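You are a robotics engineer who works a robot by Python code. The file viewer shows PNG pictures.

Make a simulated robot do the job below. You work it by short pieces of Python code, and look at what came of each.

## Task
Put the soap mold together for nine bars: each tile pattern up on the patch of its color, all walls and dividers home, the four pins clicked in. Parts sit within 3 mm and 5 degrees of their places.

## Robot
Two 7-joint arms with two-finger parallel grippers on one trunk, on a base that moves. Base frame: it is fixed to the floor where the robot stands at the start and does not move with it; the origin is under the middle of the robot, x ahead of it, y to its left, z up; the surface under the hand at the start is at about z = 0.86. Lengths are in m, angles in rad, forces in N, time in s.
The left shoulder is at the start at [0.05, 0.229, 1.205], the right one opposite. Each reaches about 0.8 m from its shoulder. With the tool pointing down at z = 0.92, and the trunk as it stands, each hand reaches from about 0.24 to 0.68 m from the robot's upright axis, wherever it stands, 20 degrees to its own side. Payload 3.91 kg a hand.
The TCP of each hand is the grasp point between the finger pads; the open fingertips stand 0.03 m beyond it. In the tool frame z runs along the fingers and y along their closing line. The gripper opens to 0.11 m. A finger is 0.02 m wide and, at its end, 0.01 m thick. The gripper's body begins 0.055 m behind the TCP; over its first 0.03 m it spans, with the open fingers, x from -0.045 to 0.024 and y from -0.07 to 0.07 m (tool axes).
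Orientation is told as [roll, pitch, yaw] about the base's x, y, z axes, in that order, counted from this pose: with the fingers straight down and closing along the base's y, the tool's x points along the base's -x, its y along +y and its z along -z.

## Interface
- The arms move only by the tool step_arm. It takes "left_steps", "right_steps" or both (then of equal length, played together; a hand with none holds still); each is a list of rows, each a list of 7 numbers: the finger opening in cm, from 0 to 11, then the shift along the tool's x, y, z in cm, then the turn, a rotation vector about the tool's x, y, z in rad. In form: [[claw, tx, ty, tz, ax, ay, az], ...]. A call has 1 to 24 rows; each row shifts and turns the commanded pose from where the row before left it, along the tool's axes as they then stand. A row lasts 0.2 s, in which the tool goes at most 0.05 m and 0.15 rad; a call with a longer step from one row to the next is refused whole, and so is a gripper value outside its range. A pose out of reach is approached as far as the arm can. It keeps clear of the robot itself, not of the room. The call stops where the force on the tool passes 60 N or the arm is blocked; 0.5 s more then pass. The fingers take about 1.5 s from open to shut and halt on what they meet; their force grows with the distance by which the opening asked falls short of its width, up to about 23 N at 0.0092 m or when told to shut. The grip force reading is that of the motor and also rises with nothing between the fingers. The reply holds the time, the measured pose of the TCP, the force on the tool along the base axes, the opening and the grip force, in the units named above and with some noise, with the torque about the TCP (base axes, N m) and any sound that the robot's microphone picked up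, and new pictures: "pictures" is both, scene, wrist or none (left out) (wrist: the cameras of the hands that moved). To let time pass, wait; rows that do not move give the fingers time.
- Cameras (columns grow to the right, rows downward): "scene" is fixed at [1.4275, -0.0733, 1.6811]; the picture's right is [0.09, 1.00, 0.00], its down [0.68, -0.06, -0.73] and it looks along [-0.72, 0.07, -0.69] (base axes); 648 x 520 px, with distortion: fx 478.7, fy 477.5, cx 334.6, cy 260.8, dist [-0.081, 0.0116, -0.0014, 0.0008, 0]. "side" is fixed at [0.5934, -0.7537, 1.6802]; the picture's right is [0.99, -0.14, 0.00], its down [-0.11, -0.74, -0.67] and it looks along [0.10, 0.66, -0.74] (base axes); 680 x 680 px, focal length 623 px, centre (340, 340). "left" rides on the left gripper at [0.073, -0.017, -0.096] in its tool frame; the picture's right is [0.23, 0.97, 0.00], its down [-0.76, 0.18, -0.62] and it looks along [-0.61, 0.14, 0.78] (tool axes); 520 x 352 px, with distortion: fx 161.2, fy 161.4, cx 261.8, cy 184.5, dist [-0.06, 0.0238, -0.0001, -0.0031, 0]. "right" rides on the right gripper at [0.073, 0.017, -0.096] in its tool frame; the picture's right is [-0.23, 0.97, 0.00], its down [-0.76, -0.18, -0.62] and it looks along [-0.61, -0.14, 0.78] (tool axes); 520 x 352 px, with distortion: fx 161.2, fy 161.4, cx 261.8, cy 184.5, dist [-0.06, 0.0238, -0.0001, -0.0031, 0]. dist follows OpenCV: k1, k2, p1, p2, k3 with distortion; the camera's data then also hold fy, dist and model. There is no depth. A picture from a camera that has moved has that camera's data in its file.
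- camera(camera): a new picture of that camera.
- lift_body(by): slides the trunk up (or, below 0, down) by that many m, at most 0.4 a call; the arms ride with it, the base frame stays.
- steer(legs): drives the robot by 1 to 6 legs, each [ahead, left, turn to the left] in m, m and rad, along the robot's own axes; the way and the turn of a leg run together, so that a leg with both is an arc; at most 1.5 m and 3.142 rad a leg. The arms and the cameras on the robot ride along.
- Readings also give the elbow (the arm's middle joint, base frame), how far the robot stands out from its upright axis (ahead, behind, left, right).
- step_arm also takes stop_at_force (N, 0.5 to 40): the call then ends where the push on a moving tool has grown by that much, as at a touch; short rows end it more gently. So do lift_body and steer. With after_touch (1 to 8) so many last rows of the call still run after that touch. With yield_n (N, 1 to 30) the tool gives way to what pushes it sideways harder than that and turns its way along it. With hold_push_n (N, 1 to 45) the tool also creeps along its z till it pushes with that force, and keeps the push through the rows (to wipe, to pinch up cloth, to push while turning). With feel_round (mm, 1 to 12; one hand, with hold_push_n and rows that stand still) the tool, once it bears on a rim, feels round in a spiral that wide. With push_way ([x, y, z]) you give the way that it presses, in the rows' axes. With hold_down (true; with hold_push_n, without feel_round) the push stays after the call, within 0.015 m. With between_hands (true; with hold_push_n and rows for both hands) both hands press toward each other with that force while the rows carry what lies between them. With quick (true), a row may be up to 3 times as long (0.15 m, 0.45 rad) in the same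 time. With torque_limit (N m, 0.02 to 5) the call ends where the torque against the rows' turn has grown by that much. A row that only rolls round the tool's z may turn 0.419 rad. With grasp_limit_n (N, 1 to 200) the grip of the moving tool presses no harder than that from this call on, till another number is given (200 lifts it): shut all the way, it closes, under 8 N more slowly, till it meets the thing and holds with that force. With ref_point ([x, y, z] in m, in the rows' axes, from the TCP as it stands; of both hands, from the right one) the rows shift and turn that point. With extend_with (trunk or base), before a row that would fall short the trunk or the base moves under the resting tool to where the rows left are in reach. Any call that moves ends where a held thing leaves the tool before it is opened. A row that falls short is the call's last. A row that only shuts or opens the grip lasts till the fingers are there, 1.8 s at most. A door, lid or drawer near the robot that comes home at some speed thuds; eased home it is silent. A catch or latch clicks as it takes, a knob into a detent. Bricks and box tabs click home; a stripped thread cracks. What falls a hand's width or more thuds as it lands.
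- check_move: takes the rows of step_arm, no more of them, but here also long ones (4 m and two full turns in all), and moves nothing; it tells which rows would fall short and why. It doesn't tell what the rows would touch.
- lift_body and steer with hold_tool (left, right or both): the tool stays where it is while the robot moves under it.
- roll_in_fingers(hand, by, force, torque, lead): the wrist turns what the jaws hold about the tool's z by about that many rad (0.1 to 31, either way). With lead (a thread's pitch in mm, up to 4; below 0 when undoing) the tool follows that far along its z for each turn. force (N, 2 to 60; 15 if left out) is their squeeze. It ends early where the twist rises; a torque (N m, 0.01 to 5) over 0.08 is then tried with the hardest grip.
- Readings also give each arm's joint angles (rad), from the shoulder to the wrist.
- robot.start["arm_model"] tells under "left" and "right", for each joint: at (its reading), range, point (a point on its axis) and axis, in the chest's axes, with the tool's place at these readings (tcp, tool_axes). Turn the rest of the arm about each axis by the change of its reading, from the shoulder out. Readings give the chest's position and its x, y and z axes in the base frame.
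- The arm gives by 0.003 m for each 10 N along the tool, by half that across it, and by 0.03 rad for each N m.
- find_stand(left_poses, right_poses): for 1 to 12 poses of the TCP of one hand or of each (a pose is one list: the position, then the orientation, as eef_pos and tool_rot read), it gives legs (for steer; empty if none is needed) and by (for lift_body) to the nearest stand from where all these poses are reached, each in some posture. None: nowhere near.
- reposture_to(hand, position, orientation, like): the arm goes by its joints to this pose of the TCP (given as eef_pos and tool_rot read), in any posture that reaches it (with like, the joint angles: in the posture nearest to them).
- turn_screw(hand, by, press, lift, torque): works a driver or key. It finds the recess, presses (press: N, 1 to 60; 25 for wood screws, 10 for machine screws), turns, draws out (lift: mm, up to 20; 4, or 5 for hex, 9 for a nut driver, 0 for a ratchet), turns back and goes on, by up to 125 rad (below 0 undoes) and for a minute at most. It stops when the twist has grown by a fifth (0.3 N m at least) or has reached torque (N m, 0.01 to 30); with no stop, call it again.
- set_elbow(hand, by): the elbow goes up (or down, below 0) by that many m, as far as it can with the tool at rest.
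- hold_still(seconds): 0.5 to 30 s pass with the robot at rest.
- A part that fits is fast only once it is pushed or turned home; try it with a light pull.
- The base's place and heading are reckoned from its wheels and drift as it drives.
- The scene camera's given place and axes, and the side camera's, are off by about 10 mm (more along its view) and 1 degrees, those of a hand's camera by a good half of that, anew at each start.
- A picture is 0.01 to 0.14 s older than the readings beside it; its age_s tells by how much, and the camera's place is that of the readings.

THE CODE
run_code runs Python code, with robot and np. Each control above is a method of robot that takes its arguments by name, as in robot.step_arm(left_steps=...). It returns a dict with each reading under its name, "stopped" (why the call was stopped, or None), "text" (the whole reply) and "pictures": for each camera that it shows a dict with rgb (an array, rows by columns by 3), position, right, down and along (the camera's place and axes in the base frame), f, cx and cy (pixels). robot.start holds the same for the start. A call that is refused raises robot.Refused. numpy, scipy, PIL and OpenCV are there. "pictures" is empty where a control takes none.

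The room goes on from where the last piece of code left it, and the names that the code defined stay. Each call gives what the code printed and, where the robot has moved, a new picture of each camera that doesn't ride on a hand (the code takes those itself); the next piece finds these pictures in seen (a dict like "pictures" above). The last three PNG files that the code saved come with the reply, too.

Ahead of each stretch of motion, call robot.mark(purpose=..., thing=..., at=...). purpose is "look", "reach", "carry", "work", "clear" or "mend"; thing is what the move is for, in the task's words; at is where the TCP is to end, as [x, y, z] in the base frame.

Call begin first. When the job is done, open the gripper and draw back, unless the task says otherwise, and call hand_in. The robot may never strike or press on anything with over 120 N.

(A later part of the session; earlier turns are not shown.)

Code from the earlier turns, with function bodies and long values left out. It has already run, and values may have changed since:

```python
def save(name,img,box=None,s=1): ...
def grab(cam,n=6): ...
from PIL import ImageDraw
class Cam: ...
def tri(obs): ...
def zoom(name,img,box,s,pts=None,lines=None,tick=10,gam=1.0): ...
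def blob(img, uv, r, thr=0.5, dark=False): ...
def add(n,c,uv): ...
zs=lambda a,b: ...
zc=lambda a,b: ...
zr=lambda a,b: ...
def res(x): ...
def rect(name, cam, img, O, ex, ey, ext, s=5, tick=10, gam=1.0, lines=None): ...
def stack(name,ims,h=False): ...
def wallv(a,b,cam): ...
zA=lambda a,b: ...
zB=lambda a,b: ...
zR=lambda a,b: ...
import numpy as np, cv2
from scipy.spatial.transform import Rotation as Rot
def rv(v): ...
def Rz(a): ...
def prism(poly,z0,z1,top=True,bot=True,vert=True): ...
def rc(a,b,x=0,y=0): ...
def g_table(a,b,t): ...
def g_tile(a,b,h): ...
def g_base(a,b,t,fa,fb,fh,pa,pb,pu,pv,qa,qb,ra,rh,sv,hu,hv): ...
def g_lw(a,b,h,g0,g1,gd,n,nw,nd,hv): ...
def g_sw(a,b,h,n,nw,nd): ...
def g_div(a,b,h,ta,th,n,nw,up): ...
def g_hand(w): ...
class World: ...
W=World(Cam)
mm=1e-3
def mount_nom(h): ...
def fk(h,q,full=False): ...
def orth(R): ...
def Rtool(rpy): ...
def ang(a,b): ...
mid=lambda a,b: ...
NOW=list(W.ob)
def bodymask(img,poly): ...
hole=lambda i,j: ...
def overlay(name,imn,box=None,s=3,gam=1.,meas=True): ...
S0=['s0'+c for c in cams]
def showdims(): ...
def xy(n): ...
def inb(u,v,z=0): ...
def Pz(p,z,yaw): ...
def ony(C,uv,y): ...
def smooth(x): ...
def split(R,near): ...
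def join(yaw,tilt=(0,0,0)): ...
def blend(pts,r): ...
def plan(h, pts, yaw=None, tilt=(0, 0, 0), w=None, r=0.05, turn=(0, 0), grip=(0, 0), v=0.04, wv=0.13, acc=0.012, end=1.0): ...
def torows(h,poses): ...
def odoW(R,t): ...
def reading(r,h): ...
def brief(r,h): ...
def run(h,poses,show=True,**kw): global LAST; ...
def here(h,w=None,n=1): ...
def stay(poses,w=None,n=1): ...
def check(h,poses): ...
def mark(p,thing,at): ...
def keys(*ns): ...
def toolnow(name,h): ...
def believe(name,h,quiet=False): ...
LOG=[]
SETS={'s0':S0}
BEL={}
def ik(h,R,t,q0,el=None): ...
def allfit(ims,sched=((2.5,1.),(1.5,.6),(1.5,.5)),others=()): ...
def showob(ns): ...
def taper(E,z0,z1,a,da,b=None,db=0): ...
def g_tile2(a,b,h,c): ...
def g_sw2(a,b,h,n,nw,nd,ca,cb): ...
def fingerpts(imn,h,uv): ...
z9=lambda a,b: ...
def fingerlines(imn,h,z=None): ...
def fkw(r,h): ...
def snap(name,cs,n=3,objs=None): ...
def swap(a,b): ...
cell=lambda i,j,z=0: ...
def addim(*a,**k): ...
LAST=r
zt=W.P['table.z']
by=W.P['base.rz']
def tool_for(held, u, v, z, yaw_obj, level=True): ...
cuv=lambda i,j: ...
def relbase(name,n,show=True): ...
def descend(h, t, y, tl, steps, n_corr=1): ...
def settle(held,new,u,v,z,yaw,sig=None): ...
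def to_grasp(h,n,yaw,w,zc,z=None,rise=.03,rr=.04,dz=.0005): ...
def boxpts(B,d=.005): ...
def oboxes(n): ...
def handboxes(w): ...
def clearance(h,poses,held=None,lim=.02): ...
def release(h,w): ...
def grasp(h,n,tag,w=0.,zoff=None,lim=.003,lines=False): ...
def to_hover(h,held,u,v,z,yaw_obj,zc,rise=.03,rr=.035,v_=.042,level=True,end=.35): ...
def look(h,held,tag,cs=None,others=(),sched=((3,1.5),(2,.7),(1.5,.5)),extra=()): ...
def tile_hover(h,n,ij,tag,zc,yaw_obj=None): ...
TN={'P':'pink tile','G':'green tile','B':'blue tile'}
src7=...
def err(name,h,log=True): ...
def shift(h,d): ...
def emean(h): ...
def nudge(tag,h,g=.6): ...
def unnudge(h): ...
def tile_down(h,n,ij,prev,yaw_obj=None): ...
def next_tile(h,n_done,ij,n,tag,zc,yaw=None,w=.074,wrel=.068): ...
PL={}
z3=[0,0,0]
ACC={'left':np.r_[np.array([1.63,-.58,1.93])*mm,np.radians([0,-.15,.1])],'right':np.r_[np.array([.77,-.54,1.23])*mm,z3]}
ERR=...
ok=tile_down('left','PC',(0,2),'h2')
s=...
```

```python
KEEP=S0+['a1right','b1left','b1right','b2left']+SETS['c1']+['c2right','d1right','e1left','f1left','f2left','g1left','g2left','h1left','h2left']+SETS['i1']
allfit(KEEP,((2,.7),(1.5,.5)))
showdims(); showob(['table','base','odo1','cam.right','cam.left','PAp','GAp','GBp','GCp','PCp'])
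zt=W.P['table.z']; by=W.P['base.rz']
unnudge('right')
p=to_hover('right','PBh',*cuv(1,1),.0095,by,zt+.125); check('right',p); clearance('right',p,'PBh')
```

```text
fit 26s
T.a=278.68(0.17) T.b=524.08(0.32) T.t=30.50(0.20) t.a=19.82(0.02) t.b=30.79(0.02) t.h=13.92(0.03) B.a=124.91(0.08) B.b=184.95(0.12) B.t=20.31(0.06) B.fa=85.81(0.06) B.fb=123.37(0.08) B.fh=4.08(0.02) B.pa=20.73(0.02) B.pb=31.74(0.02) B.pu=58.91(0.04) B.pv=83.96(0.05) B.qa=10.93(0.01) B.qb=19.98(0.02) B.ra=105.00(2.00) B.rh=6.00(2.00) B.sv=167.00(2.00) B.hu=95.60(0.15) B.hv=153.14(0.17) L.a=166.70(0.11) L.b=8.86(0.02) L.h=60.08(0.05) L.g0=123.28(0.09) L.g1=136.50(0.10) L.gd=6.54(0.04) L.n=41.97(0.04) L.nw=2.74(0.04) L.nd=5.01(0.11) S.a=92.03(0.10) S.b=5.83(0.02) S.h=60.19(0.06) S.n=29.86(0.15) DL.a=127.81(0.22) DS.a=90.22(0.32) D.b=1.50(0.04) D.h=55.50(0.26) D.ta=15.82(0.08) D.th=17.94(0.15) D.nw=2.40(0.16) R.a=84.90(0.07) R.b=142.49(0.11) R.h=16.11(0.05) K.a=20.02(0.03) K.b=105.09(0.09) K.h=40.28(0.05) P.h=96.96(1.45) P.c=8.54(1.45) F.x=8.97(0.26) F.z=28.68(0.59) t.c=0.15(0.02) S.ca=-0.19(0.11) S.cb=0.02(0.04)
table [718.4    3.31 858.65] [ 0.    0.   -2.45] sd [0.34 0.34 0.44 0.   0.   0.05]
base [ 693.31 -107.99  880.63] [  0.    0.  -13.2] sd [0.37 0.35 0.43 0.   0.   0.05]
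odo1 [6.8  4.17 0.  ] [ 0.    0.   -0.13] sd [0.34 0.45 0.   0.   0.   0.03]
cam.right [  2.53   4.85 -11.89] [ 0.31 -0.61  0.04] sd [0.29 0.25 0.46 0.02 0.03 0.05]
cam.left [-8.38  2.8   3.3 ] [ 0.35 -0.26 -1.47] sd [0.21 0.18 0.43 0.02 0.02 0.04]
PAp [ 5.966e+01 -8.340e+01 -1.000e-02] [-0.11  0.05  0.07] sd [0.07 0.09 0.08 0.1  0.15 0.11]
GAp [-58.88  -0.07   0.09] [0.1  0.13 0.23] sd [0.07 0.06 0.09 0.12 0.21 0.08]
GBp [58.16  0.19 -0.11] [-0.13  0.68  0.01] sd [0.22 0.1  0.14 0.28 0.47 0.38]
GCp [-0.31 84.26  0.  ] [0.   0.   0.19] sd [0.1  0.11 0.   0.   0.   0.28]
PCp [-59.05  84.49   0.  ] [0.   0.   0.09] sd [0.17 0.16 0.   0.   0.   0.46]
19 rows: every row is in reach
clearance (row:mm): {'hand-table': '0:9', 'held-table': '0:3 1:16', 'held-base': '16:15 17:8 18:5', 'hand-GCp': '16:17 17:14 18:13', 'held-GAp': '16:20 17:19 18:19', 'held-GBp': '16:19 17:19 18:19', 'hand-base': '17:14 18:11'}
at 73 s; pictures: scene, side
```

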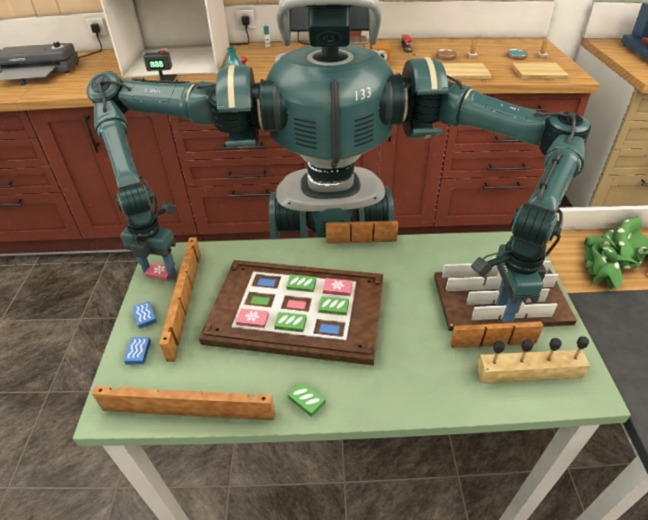

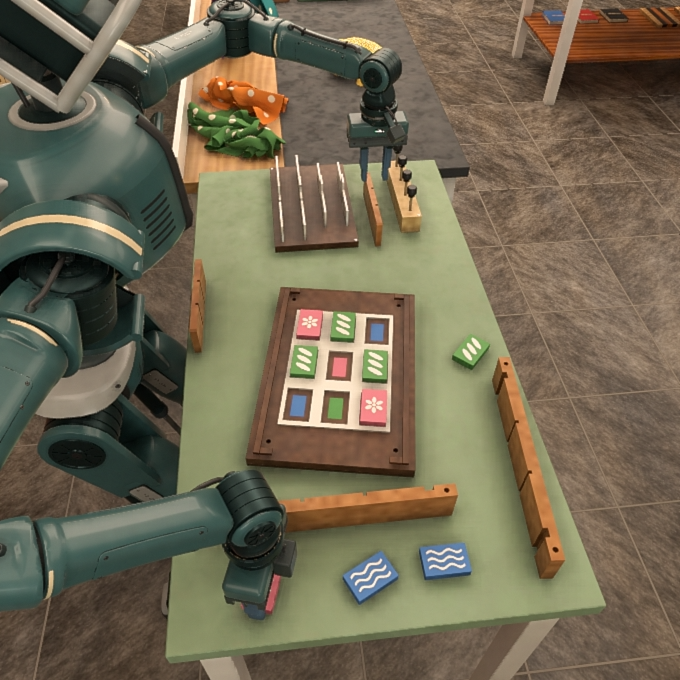

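```python
tile_hover('right','PB',(1,1),'j1',zt+.125)
l=relbase('j1','PBh',False)[0]
if abs(l[:2]-cuv(1,1)).max()<.003:
    ok=tile_down('right','PB',(1,1),'j1'); print(ok)
overlay('a.png','j1cright',(120,20,400,220),5)
```

```text
clearance (row:mm): {'hand-table': '0:9', 'held-table': '0:3', 'held-base': '17:8 18:5', 'hand-base': '18:11'}
t=77.6 right stopped: None pos [ 694.4 -107.7  924.3] yaw -13.37 tilt [-0.23 -0.17] F [-0.1, -0.1, -0.6] Tq [0.0, -0.02, -0.01] w 0.061 grip 22.8 q [1.354, 0.648, -1.644, 2.047, -1.822, 1.477, -1.489] elbow [0.6236, -0.4004, 1.1503] chest [0.3195, -0.0031, 1.2069]
   > right joints allow a turn about the tool's z of: [4.712, -1.571]
seen - commanded [-0.43  0.18 -1.88] [-0.24 -0.07 -0.19]  seen - read [-1.36 -0.07 -0.5 ] [0.06 0.02 0.03]
j1right 1215 edges med 0.13 px; table:48/0.12 base:719/0.12 PAp:3/0.06 PBh:65/0.06 PCp:61/0.30 GAp:60/0.24 GBp:25/0.21 GCp:66/0.21 LW1:168/0.11
PBh [ -0.81  -0.47 -35.28] [ 0.02 -0.26  0.15] sd [0.19 0.12 0.29 0.3  0.34 0.2 ]
PBh in base (mm) [-1.37 -0.57  7.83] yaw 0.08 tilt about u,v [-0.2  -0.38]
off [-1.37 -0.57]
seen - commanded [0.12 0.25 0.4 ] [ 0.23 -0.1   0.08]  seen - read [-0.88  0.64  0.35] [0.01 0.03 0.04]
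j1bright 1192 edges med 0.13 px; table:48/0.08 base:697/0.12 PAp:3/0.23 PBh:65/0.08 PCp:67/0.22 GAp:60/0.19 GBp:26/0.21 GCp:66/0.23 LW1:160/0.11
PBh [ -1.    -0.32 -34.93] [-0.04 -0.21  0.13] sd [0.15 0.1  0.23 0.28 0.26 0.17]
PBh in base (mm) [-0.11  0.58  6.76] yaw 0.06 tilt about u,v [ 0.2  -0.26]
off [-0.11  0.58]
t=80.3 right stopped: None pos [ 695.5 -107.6  916.3] yaw -13.31 tilt [ 0.   -0.06] F [-0.2, 2.1, 1.6] Tq [0.14, 0.01, 0.0] w 0.061 grip 22.8 q [1.339, 0.648, -1.653, 2.033, -1.84, 1.459, -1.497] elbow [0.6228, -0.3993, 1.1467] chest [0.3193, -0.003, 1.2069]
   > right joints allow a turn about the tool's z of: [4.712, -1.571]
seen - commanded [-0.16  0.05  0.42] [ 0.   -0.09  0.07]  seen - read [-1.42 -0.28 -0.49] [ 0.05 -0.02  0.05]
j1cright 1200 edges med 0.14 px; table:49/0.06 base:709/0.14 PAp:2/0.29 PBh:64/0.09 PCp:66/0.35 GAp:57/0.19 GBp:28/0.19 GCp:67/0.15 LW1:158/0.10
PBh [ -0.85  -0.43 -35.35] [-0.02  0.01  0.11] sd [0.16 0.1  0.23 0.28 0.26 0.17]
PBh in base (mm) [ 0.04 -0.09 -0.3 ] yaw 0.05 tilt about u,v [ 0.   -0.08]
off [ 0.04 -0.09]
True
at 80 s; pictures: scene, side, a.png
```

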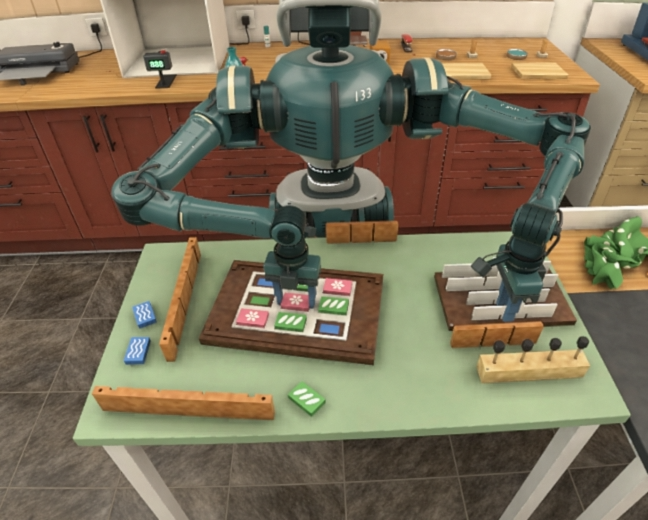

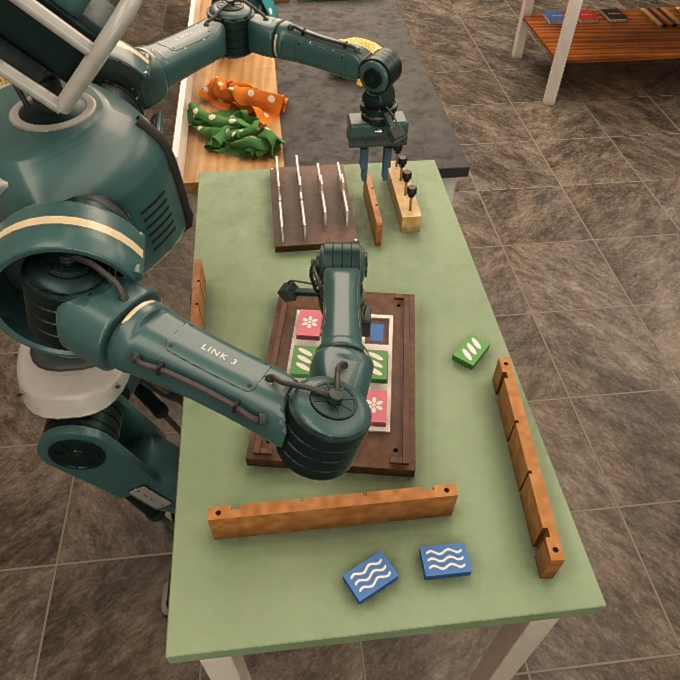

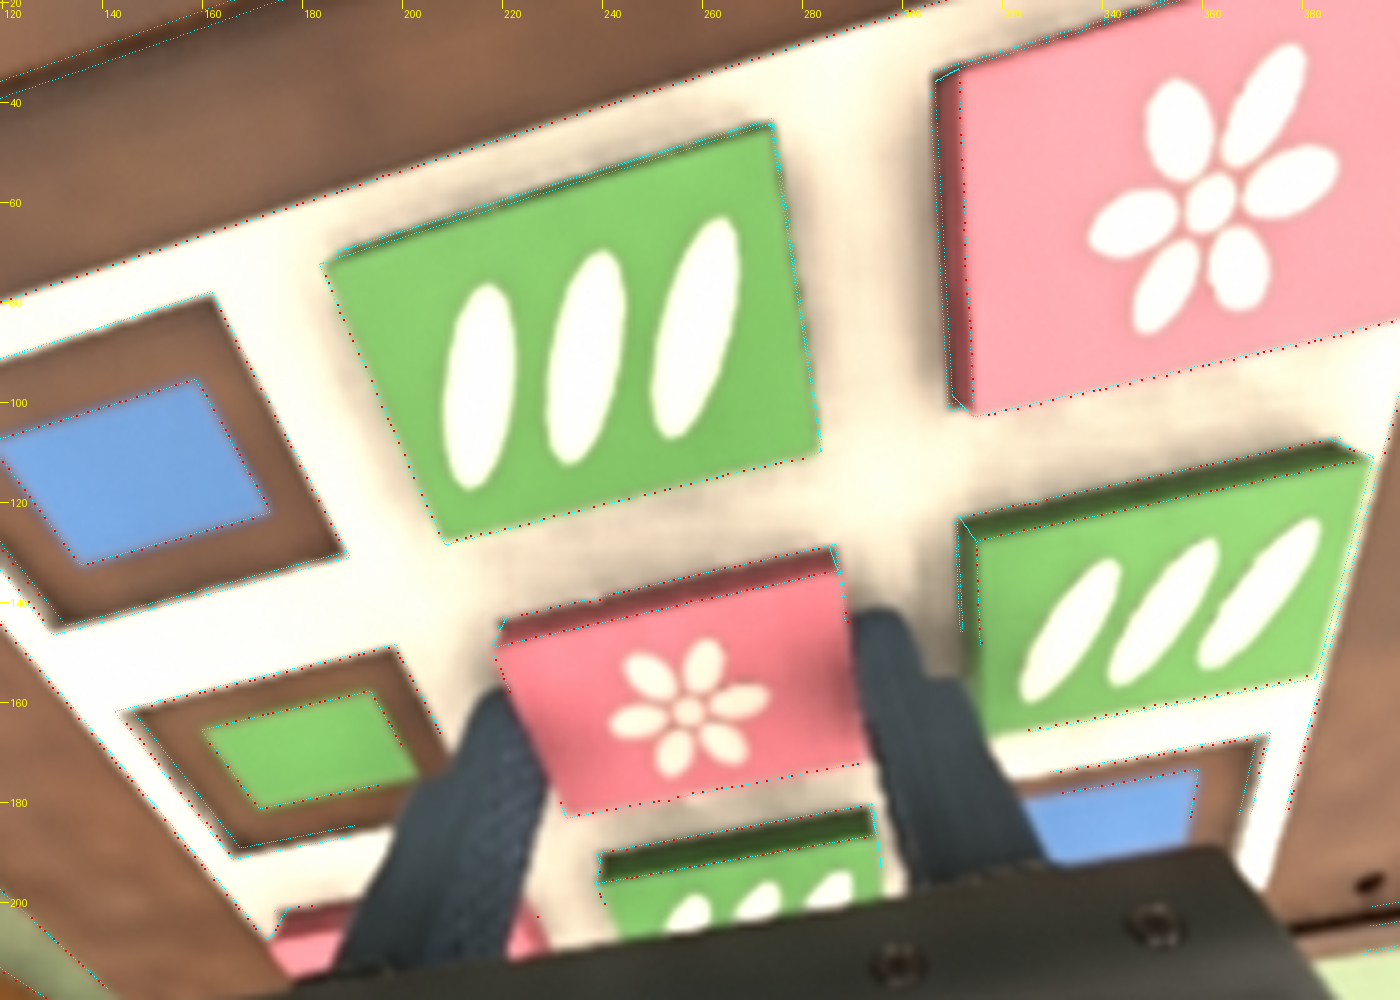

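```python
def do_tile(h,prev,ijp,n,ij,tg,zc1,zc2,yaw=None):
    if not next_tile(h,prev,ijp,n,tg+'1',zc1,yaw): return False
    p=to_hover(h,n+'h',*cuv(*ij),.0095,by,zc2); txt=robot.check_move(**{h+'_steps':torows(h,p)[:24]})['text']
    if 'every row' not in txt: print('HOLD',txt); return False
    tile_hover(h,n,ij,tg+'2',zc2)
    if abs(relbase(tg+'2',n+'h',False)[0][:2]-cuv(*ij)).max()>.003: print('HOLD far off'); return False
    return tile_down(h,n,ij,tg+'2')
ok=do_tile('right','PB',(1,1),'BA',(0,0),'k',zt+.12,zt+.125); print(ok)
```

```text
clearance (row:mm): {'hand-base': '0:4', 'hand-PBp': '0:3 1:7', 'hand-GCp': '0:9 1:11', 'hand-BA': '14:8 15:6 16:6', 'hand-table': '15:10 16:6'}
t=84.9 right stopped: None pos [ 682.  -454.8  894.4] yaw -66.19 tilt [-0.17  0.06] F [-0.5, 0.3, 0.2] Tq [-0.01, 0.03, -0.04] w 0.0742 grip 0.0 q [1.19, 1.508, -1.564, 1.85, -1.702, 1.222, -1.621] elbow [0.4069, -0.5372, 1.1907] chest [0.3194, -0.0031, 1.2069]
   > right joints allow a turn about the tool's z of: [4.538, -1.396]
seen - commanded [0.99 0.35 0.14] [-0.03  0.24 -0.07]  seen - read [-0.34  0.8   0.77] [-0.04  0.07  0.04]
k1right 758 edges med 0.15 px; table:109/0.21 BA:120/0.09 BB:75/0.15 LW1:322/0.17 LW2:132/0.09
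BA in hand [ -0.   -0.9 -36.6] yaw 0.1
t=85.9 right stopped: None pos [ 681.9 -454.8  894.4] yaw -66.19 tilt [-0.17  0.06] F [0.1, -0.2, -0.4] Tq [0.01, 0.0, -0.04] w 0.0612 grip 22.6 q [1.189, 1.51, -1.564, 1.85, -1.702, 1.222, -1.621] elbow [0.4069, -0.5372, 1.1907] chest [0.3195, -0.0031, 1.2069]
   > right joints allow a turn about the tool's z of: [4.538, -1.396]
clearance (row:mm): {'hand-table': '0:10', 'held-table': '0:3', 'held-base': '15:8 16:6'}
t=89.8 right stopped: None pos [ 615.6 -176.6  926.3] yaw -13.02 tilt [-0.06  0.11] F [0.0, 0.3, 0.3] Tq [-0.01, -0.02, -0.01] w 0.0612 grip 22.6 q [1.3, 0.956, -1.656, 2.386, -1.901, 1.478, -1.461] elbow [0.5573, -0.4743, 1.1512] chest [0.3183, -0.002, 1.2032]
   > right joints allow a turn about the tool's z of: [4.538, -1.571]
seen - commanded [-0.27  0.42 -1.44] [-0.05  0.15  0.19]  seen - read [ 0.58  0.44 -0.8 ] [ 0.02 -0.03  0.02]
k2right 1041 edges med 0.14 px; table:80/0.12 base:369/0.16 PBp:25/0.28 PCp:114/0.19 GAp:81/0.19 GCp:79/0.13 BAh:62/0.05 LW1:231/0.11
BAh [ -0.13  -0.28 -36.6 ] [0.03 0.21 0.06] sd [0.21 0.14 0.31 0.3  0.33 0.21]
BAh in base (mm) [-59.45 -83.95   8.1 ] yaw 0.24 tilt about u,v [-0.05  0.34]
off [-0.54  0.01]
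seen - commanded [-0.16  0.17 -0.14] [-0.06  0.08 -0.26]  seen - read [ 0.18 -0.19  0.24] [ 0.02 -0.01  0.05]
k2bright 1068 edges med 0.14 px; table:78/0.13 base:389/0.16 PBp:24/0.25 PCp:112/0.18 GAp:86/0.15 GCp:80/0.15 BAh:66/0.07 LW1:233/0.11
BAh [ -0.11  -0.25 -36.65] [0.07 0.19 0.05] sd [0.16 0.11 0.24 0.28 0.25 0.18]
BAh in base (mm) [-59.12 -83.85   5.81] yaw -0.27 tilt about u,v [-0.01  0.25]
off [-0.21  0.11]
t=92.6 right stopped: None pos [ 617.6 -175.6  918.5] yaw -13.25 tilt [-0.11 -0.11] F [-1.0, 0.4, 0.0] Tq [-0.01, 0.05, -0.01] w 0.0612 grip 23.1 q [1.281, 0.953, -1.669, 2.374, -1.932, 1.466, -1.459] elbow [0.5585, -0.4742, 1.1468] chest [0.3182, -0.002, 1.2033]
   > right joints allow a turn about the tool's z of: [4.538, -1.571]
seen - commanded [0.47 0.21 0.21] [-0.15 -0.05  0.04]  seen - read [-0.28 -0.2  -1.12] [-0.04  0.04  0.03]
k2cright 1131 edges med 0.14 px; table:91/0.16 base:443/0.16 PBp:24/0.17 PCp:109/0.25 GAp:86/0.18 GCp:85/0.17 BAh:64/0.07 LW1:229/0.10
BAh [ 1.000e-02 -3.700e-01 -3.678e+01] [-0.03  0.03 -0.05] sd [0.18 0.11 0.26 0.27 0.26 0.17]
BAh in base (mm) [-58.33 -83.87  -0.21] yaw -0.06 tilt about u,v [-0.16 -0.05]
off [0.58 0.1 ]
True
at 93 s; pictures: scene, side
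```

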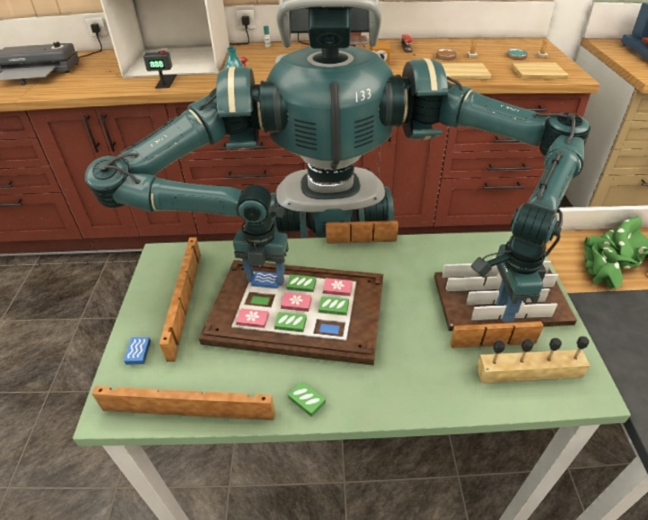

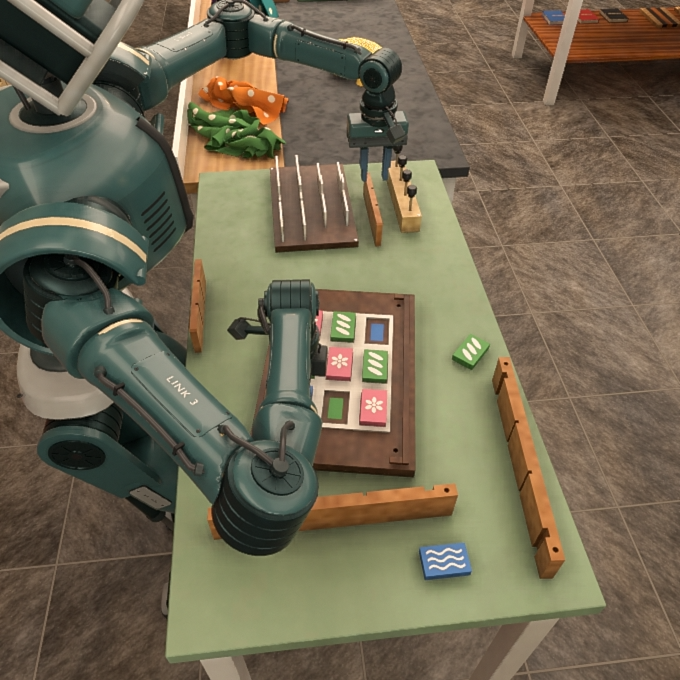

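```python
ok=do_tile('right','BA',(0,0),'BB',(2,2),'l',zt+.12,zt+.125); print(ok)
```

```text
clearance (row:mm): {'hand-base': '0:6', 'hand-GAp': '0:9 1:12', 'hand-BAp': '0:3 1:9', 'hand-BB': '15:8 16:6 17:6', 'hand-table': '16:10 17:6'}
t=97.1 right stopped: None pos [ 783.7 -448.3  896.1] yaw -92.38 tilt [0.23 0.06] F [0.1, -0.2, 0.6] Tq [-0.01, -0.01, 0.02] w 0.0738 grip 0.1 q [1.274, 1.204, -1.56, 1.477, -1.655, 1.292, -1.246] elbow [0.4935, -0.5107, 1.1704] chest [0.3192, -0.0017, 1.2065]
   > right joints allow a turn about the tool's z of: [4.189, -1.745]
seen - commanded [ 1.02 -0.23  0.81] [ 0.04 -0.21 -0.04]  seen - read [ 0.29  0.29 -0.01] [-0.01  0.04  0.04]
l1right 747 edges med 0.13 px; table:65/0.27 BB:118/0.12 LW1:289/0.15 LW2:275/0.10
BB in hand [ -0.2  -1.2 -37.3] yaw 0.0
t=98.2 right stopped: None pos [ 783.7 -448.3  896.3] yaw -92.38 tilt [0.34 0.06] F [0.6, -0.3, -0.6] Tq [0.0, -0.01, -0.02] w 0.0611 grip 23.1 q [1.274, 1.204, -1.56, 1.477, -1.655, 1.292, -1.246] elbow [0.4935, -0.5107, 1.1704] chest [0.3192, -0.0017, 1.2065]
   > right joints allow a turn about the tool's z of: [4.189, -1.745]
clearance (row:mm): {'hand-table': '0:10', 'held-table': '0:3', 'held-base': '18:8 19:6'}
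t=102.7 right stopped: None pos [771.1 -41.  929.2] yaw -13.25 tilt [-0.06  0.17] F [-0.5, -0.4, -0.2] Tq [0.01, 0.0, 0.0] w 0.0611 grip 22.9 q [1.388, 0.367, -1.616, 1.635, -1.749, 1.473, -1.628] elbow [0.6602, -0.3231, 1.1505] chest [0.3192, -0.0017, 1.2066]
   > right joints allow a turn about the tool's z of: [4.887, -1.396]
seen - commanded [ 0.02 -0.25  0.59] [0.01 0.1  0.05]  seen - read [-1.03  0.69 -0.93] [ 0.02 -0.04  0.1 ]
l2right 1170 edges med 0.14 px; table:62/0.08 base:488/0.13 PAp:61/0.08 PBp:74/0.38 PCp:52/0.82 GAp:70/0.13 GBp:46/0.21 GCp:52/0.24 BAp:34/0.24 BBh:94/0.06 LW1:137/0.11
BBh [ -0.08  -0.33 -36.61] [-0.09  0.16  0.17] sd [0.17 0.13 0.29 0.29 0.31 0.18]
BBh in base (mm) [59.   83.4  10.78] yaw 0.22 tilt about u,v [-0.1   0.26]
off [ 0.09 -0.57]
seen - commanded [-0.89  0.65 -0.21] [-0.05  0.15  0.25]  seen - read [-1.34  0.05  0.47] [ 0.05 -0.04  0.11]
l2bright 1078 edges med 0.16 px; table:56/0.13 base:431/0.14 PAp:72/0.16 PBp:75/0.58 PCp:52/0.88 GAp:67/0.10 GBp:45/0.22 GCp:55/0.17 BAp:25/0.33 BBh:64/0.06 LW1:136/0.12
BBh [ -0.1   -0.31 -36.62] [-0.15  0.22  0.15] sd [0.15 0.11 0.23 0.27 0.24 0.16]
BBh in base (mm) [57.8  84.36  5.78] yaw 0.23 tilt about u,v [-0.23  0.35]
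off [-1.12  0.39]
t=105.4 right stopped: stopped in row 7 (right hand): the force on the tool changed by as much as was asked; the commanded pose now lies on the row's line, as far along as the tool got pos [770.3 -39.2 917.7] yaw -13.65 tilt [ 0.06 -0.23] F [0.3, -0.7, 1.7] Tq [0.02, 0.0, -0.03] w 0.0611 grip 22.3 q [1.37, 0.363, -1.627, 1.627, -1.77, 1.456, -1.623] elbow [0.6605, -0.3224, 1.1484] chest [0.3191, -0.0017, 1.2065]
   > right joints allow a turn about the tool's z of: [4.887, -1.396]
   > stopped in row 7 (right hand): the force on the tool changed by as much as was asked; the commanded pose now lies on the row's line, as far along as the tool got
seen - commanded [-0.18 -0.36 -0.07] [0.   0.07 0.17]  seen - read [-0.47 -0.37 -0.17] [0.03 0.01 0.17]
l2cright 1064 edges med 0.17 px; table:59/0.09 base:430/0.17 PAp:69/0.12 PBp:75/0.44 PCp:51/0.59 GAp:69/0.23 GBp:47/0.17 GCp:62/0.14 BAp:19/0.74 BBh:61/0.06 LW1:122/0.11
BBh [-1.000e-02 -3.900e-01 -3.673e+01] [-0.14  0.09  0.13] sd [0.15 0.1  0.23 0.27 0.24 0.15]
BBh in base (mm) [59.24 83.81  0.27] yaw -0.15 tilt about u,v [-0.09 -0.07]
off [ 0.33 -0.16]
False
at 105 s; pictures: scene, side
```

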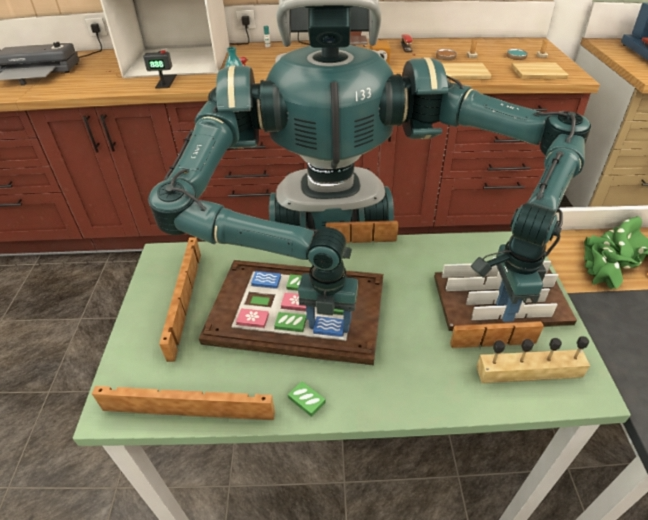

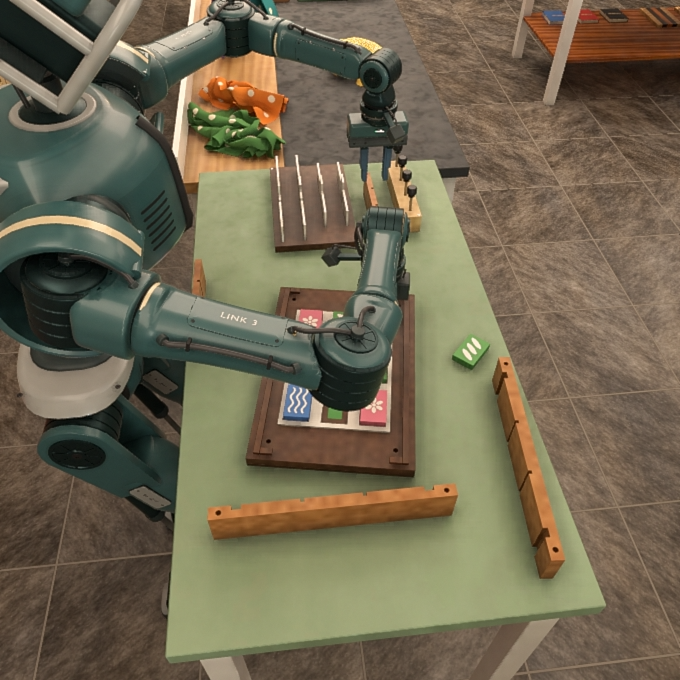

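```python
src8=r'''
import re
def run(h,poses,show=True,**kw):
    global LAST
    for i in range(0,len(poses),24):
        ps=poses[i:i+24]; t0=BEL[h]['t'].copy(); r=robot.step_arm(**{h+'_steps':torows(h,ps)},**kw); LAST=r
        p,y,tl,g=ps[-1]
        LOG.append((h,ps[-1],{k:v for k,v in r.items() if k!='pictures'}))
        if r['stopped']:
            R,t=odoW(*reading(r,h)); m=re.search(r'row (\d+)',r['stopped'])
            if m and "row's line" in r['stopped']:
                k=int(m.group(1))-1; p,y,tl,g=ps[k]
                while k>0 and np.linalg.norm(ps[k][0]-ps[k-1][0])<1e-6: k-=1
                a=ps[k-1][0] if k else t0; d=p-a; d=d/max(np.linalg.norm(d),1e-9)
                BEL[h].update(R=join(y,tl),t=p+d*((t-p)@d),yaw=y,w=g)
            else: BEL[h].update(R=R,t=t,yaw=split(R,BEL[h]['yaw'])[0],w=g)
            break
        BEL[h].update(R=join(y,tl),t=p.copy(),yaw=y,w=g)
    if show or r['stopped']: brief(r,h)
    return r
'''
exec(src8)
p,y,tl,g=LOG[-1][1]; BEL['right'].update(R=join(y,tl),t=p+[0,0,.0005],yaw=y); ERR['right'].pop('l2c',None)
ok=do_tile('right','BB',(2,2),'GD',(1,0),'m',zt+.105,zt+.105); print(ok)
```

```text
clearance (row:mm): {'hand-base': '0:6', 'hand-GBp': '0:9 1:12', 'hand-BBp': '0:3 1:8', 'hand-GD': '9:8 10:6 11:6', 'hand-table': '10:10 11:6'}
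t=108.7 right stopped: None pos [925.3 -96.6 895.1] yaw -45.63 tilt [0.   0.11] F [0.5, -0.5, 0.3] Tq [0.01, -0.02, 0.02] w 0.0731 grip 0.1 q [1.353, 0.161, -1.566, 0.792, -1.702, 1.4, -1.702] elbow [0.6696, -0.2587, 1.1411] chest [0.3192, -0.0017, 1.2066]
   > right joints allow a turn about the tool's z of: [4.712, -1.222]
seen - commanded [-0.31  0.71  1.07] [0.2  0.15 0.04]  seen - read [-0.11  1.59  1.03] [ 0.1  -0.01  0.02]
m1right 844 edges med 0.20 px; table:75/0.10 base:462/0.30 PAp:32/0.29 GBp:47/0.37 GD:120/0.08 BBp:9/0.87 LW1:96/0.14 LW2:3/0.06
GD in hand [  0.9  -0.3 -37.6] yaw -0.0
t=109.7 right stopped: None pos [926.7 -94.8 895.4] yaw -45.63 tilt [0.   0.11] F [0.3, 0.3, 0.4] Tq [0.02, 0.04, 0.03] w 0.061 grip 22.7 q [1.354, 0.159, -1.566, 0.791, -1.702, 1.4, -1.7] elbow [0.6715, -0.2578, 1.1376] chest [0.3191, -0.0017, 1.2066]
   > right joints allow a turn about the tool's z of: [4.712, -1.222]
clearance (row:mm): {'hand-table': '0:10', 'held-table': '0:2', 'held-base': '13:8 14:6'}
t=113.2 right stopped: None pos [ 673.5 -189.3  928. ] yaw -13.20 tilt [-0.06 -0.17] F [-0.7, 0.5, 0.1] Tq [0.01, -0.01, 0.01] w 0.061 grip 22.9 q [1.326, 0.949, -1.621, 2.199, -1.836, 1.457, -1.641] elbow [0.561, -0.4708, 1.1581] chest [0.3192, -0.0017, 1.2066]
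   > right joints allow a turn about the tool's z of: [4.712, -1.396]
seen - commanded [ 0.16 -0.52 -0.05] [-0.08 -0.03  0.02]  seen - read [-0.17 -0.81 -0.34] [-0.01  0.08  0.05]
m2right 1355 edges med 0.16 px; table:102/0.15 base:447/0.16 PAp:32/0.13 PBp:80/0.28 PCp:63/0.69 GAp:90/0.17 GBp:28/0.18 GCp:119/0.21 GDh:64/0.09 BAp:57/0.10 BBp:77/0.13 LW1:196/0.13
GDh [  1.42  -0.43 -37.52] [ 0.02 -0.    0.06] sd [0.18 0.14 0.34 0.3  0.36 0.2 ]
GDh in base (mm) [  0.85 -84.91   9.5 ] yaw 0.08 tilt about u,v [-0.05 -0.05]
off [ 0.85 -0.94]
seen - commanded [-0.62  0.62  0.9 ] [-0.07 -0.09  0.06]  seen - read [ 0.46 -0.07 -0.36] [0.03 0.13 0.05]
m2bright 1379 edges med 0.16 px; table:104/0.11 base:442/0.16 PAp:31/0.10 PBp:77/0.34 PCp:65/0.40 GAp:92/0.15 GBp:23/0.19 GCp:120/0.26 GDh:60/0.09 BAp:71/0.08 BBp:79/0.14 LW1:215/0.14
GDh [  1.38  -0.43 -37.46] [0.   0.09 0.09] sd [0.15 0.1  0.25 0.28 0.27 0.17]
GDh in base (mm) [ -0.72 -83.53   6.97] yaw 0.09 tilt about u,v [-0.05 -0.01]
off [-0.72  0.43]
t=115.9 right stopped: None pos [ 672.8 -189.   917.9] yaw -13.31 tilt [-0.06 -0.29] F [0.9, -0.4, -0.7] Tq [0.01, 0.0, 0.02] w 0.061 grip 22.9 q [1.306, 0.941, -1.634, 2.19, -1.862, 1.44, -1.635] elbow [0.5627, -0.4728, 1.1545] chest [0.3192, -0.0017, 1.2066]
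   > right joints allow a turn about the tool's z of: [4.712, -1.396]
seen - commanded [-0.59  0.41  0.05] [-0.04 -0.1   0.06]  seen - read [-0.57  0.32 -0.01] [0.04 0.09 0.  ]
m2cright 1405 edges med 0.17 px; table:96/0.17 base:483/0.17 PAp:26/0.06 PBp:82/0.27 PCp:62/0.49 GAp:96/0.22 GBp:17/0.25 GCp:108/0.22 GDh:60/0.09 BAp:80/0.13 BBp:80/0.17 LW1:215/0.14
GDh [  1.42  -0.45 -37.38] [-0.07 -0.02  0.01] sd [0.16 0.1  0.25 0.27 0.26 0.17]
GDh in base (mm) [ -0.57 -83.74  -0.18] yaw -0.02 tilt about u,v [-0.09 -0.13]
off [-0.57  0.23]
True
at 116 s; pictures: scene, side
```

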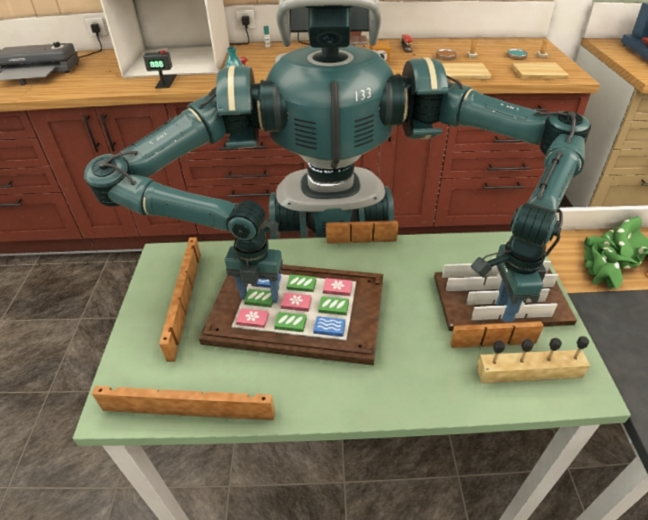

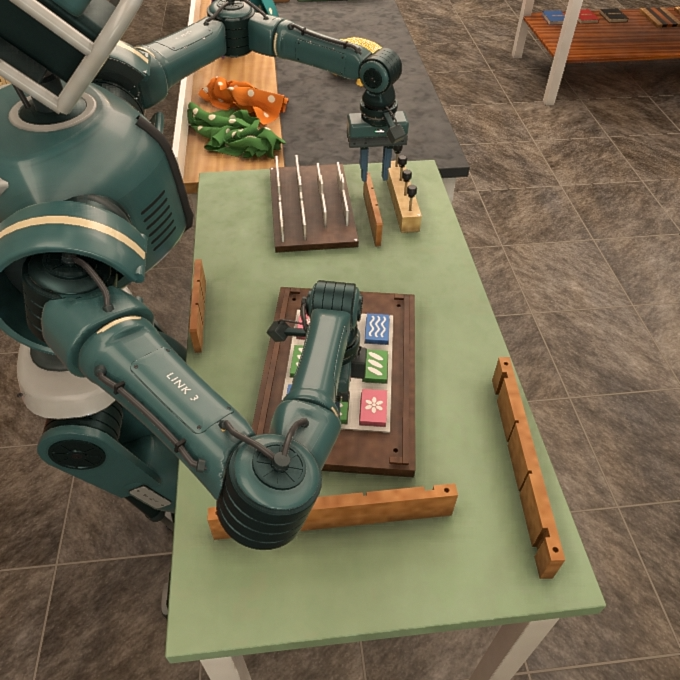

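```python
TP=[n for n in NOW if n.endswith('p') and W.ob[n][0]=='tile']
for n in TP:
    for k,sg in(('z',.003),('rx',.08),('ry',.08),('x',.003),('y',.003)): W.prior[n+'.'+k]=(W.P[n+'.'+k],sg)
s=snap('m3',['side','scene'])
use=['j1right','k2right','l2right','m2right','m2cright','f2left','g2left','h2left']
W.fit(use+s,keys(*TP,*[W.im[n]['name']+'.'+W.im[n]['cam'] for n in use]),((2,.7),(1.5,.5)))
showob(TP)
Rb,tb=W.pose('base')
def rb(imn,z,ext,s=8,gam=.6,lines=None):
    im=W.im[imn]; o=rect(None,W.cam(im),im['img'],inb(0,0,z),Rb[:,1],-Rb[:,0],ext,s,tick=5,gam=gam,lines=lines); ImageDraw.Draw(o).text((40,30),'%s z=%.0f cam %s'%(imn,z*1e3,((W.cam(im).pos-tb)@Rb*1e3).round()),fill=(255,255,255)); return o
E1=(-190,-110,-130,-75); E2=(110,190,-130,-75); E3=(-190,-110,75,130); E4=(110,190,75,130)
stack('a.png',[stack(None,[rb(n,z,E,10) for z in(0,.006)],True) for n,E in(('f2left',E1),('c1right',E2),('l2right',E2))])
stack('b.png',[stack(None,[rb(n,z,E,10) for z in(0,.006)],True) for n,E in(('k2right',E3),('h2left',E4),('m1right',E2))])
```

```text
PAp [ 5.966e+01 -8.342e+01  3.000e-02] [-0.18  0.1   0.05] sd [0.06 0.06 0.06 0.08 0.13 0.09]
PBp [-0.22  0.37  0.02] [-0.03  0.21  0.04] sd [0.07 0.04 0.06 0.12 0.18 0.11]
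PCp [-5.854e+01  8.461e+01  7.000e-02] [ 0.11 -0.3  -0.06] sd [0.05 0.07 0.08 0.09 0.18 0.07]
GAp [-58.83  -0.09   0.11] [-0.07  0.22  0.08] sd [0.04 0.03 0.04 0.07 0.14 0.06]
GBp [5.847e+01 4.000e-02 3.000e-02] [ 0.26  0.3  -0.05] sd [0.13 0.05 0.08 0.15 0.33 0.17]
GCp [-0.38 84.29  0.13] [-0.18  0.57  0.11] sd [0.05 0.06 0.06 0.07 0.12 0.07]
BAp [-5.820e+01 -8.397e+01  1.000e-02] [-0.37 -0.46 -0.06] sd [0.18 0.14 0.34 0.28 0.68 0.15]
BBp [58.83 83.94  0.36] [-0.15  0.23 -0.27] sd [0.1  0.12 0.1  0.1  0.16 0.15]
at 116 s; pictures: a.png, b.png
```

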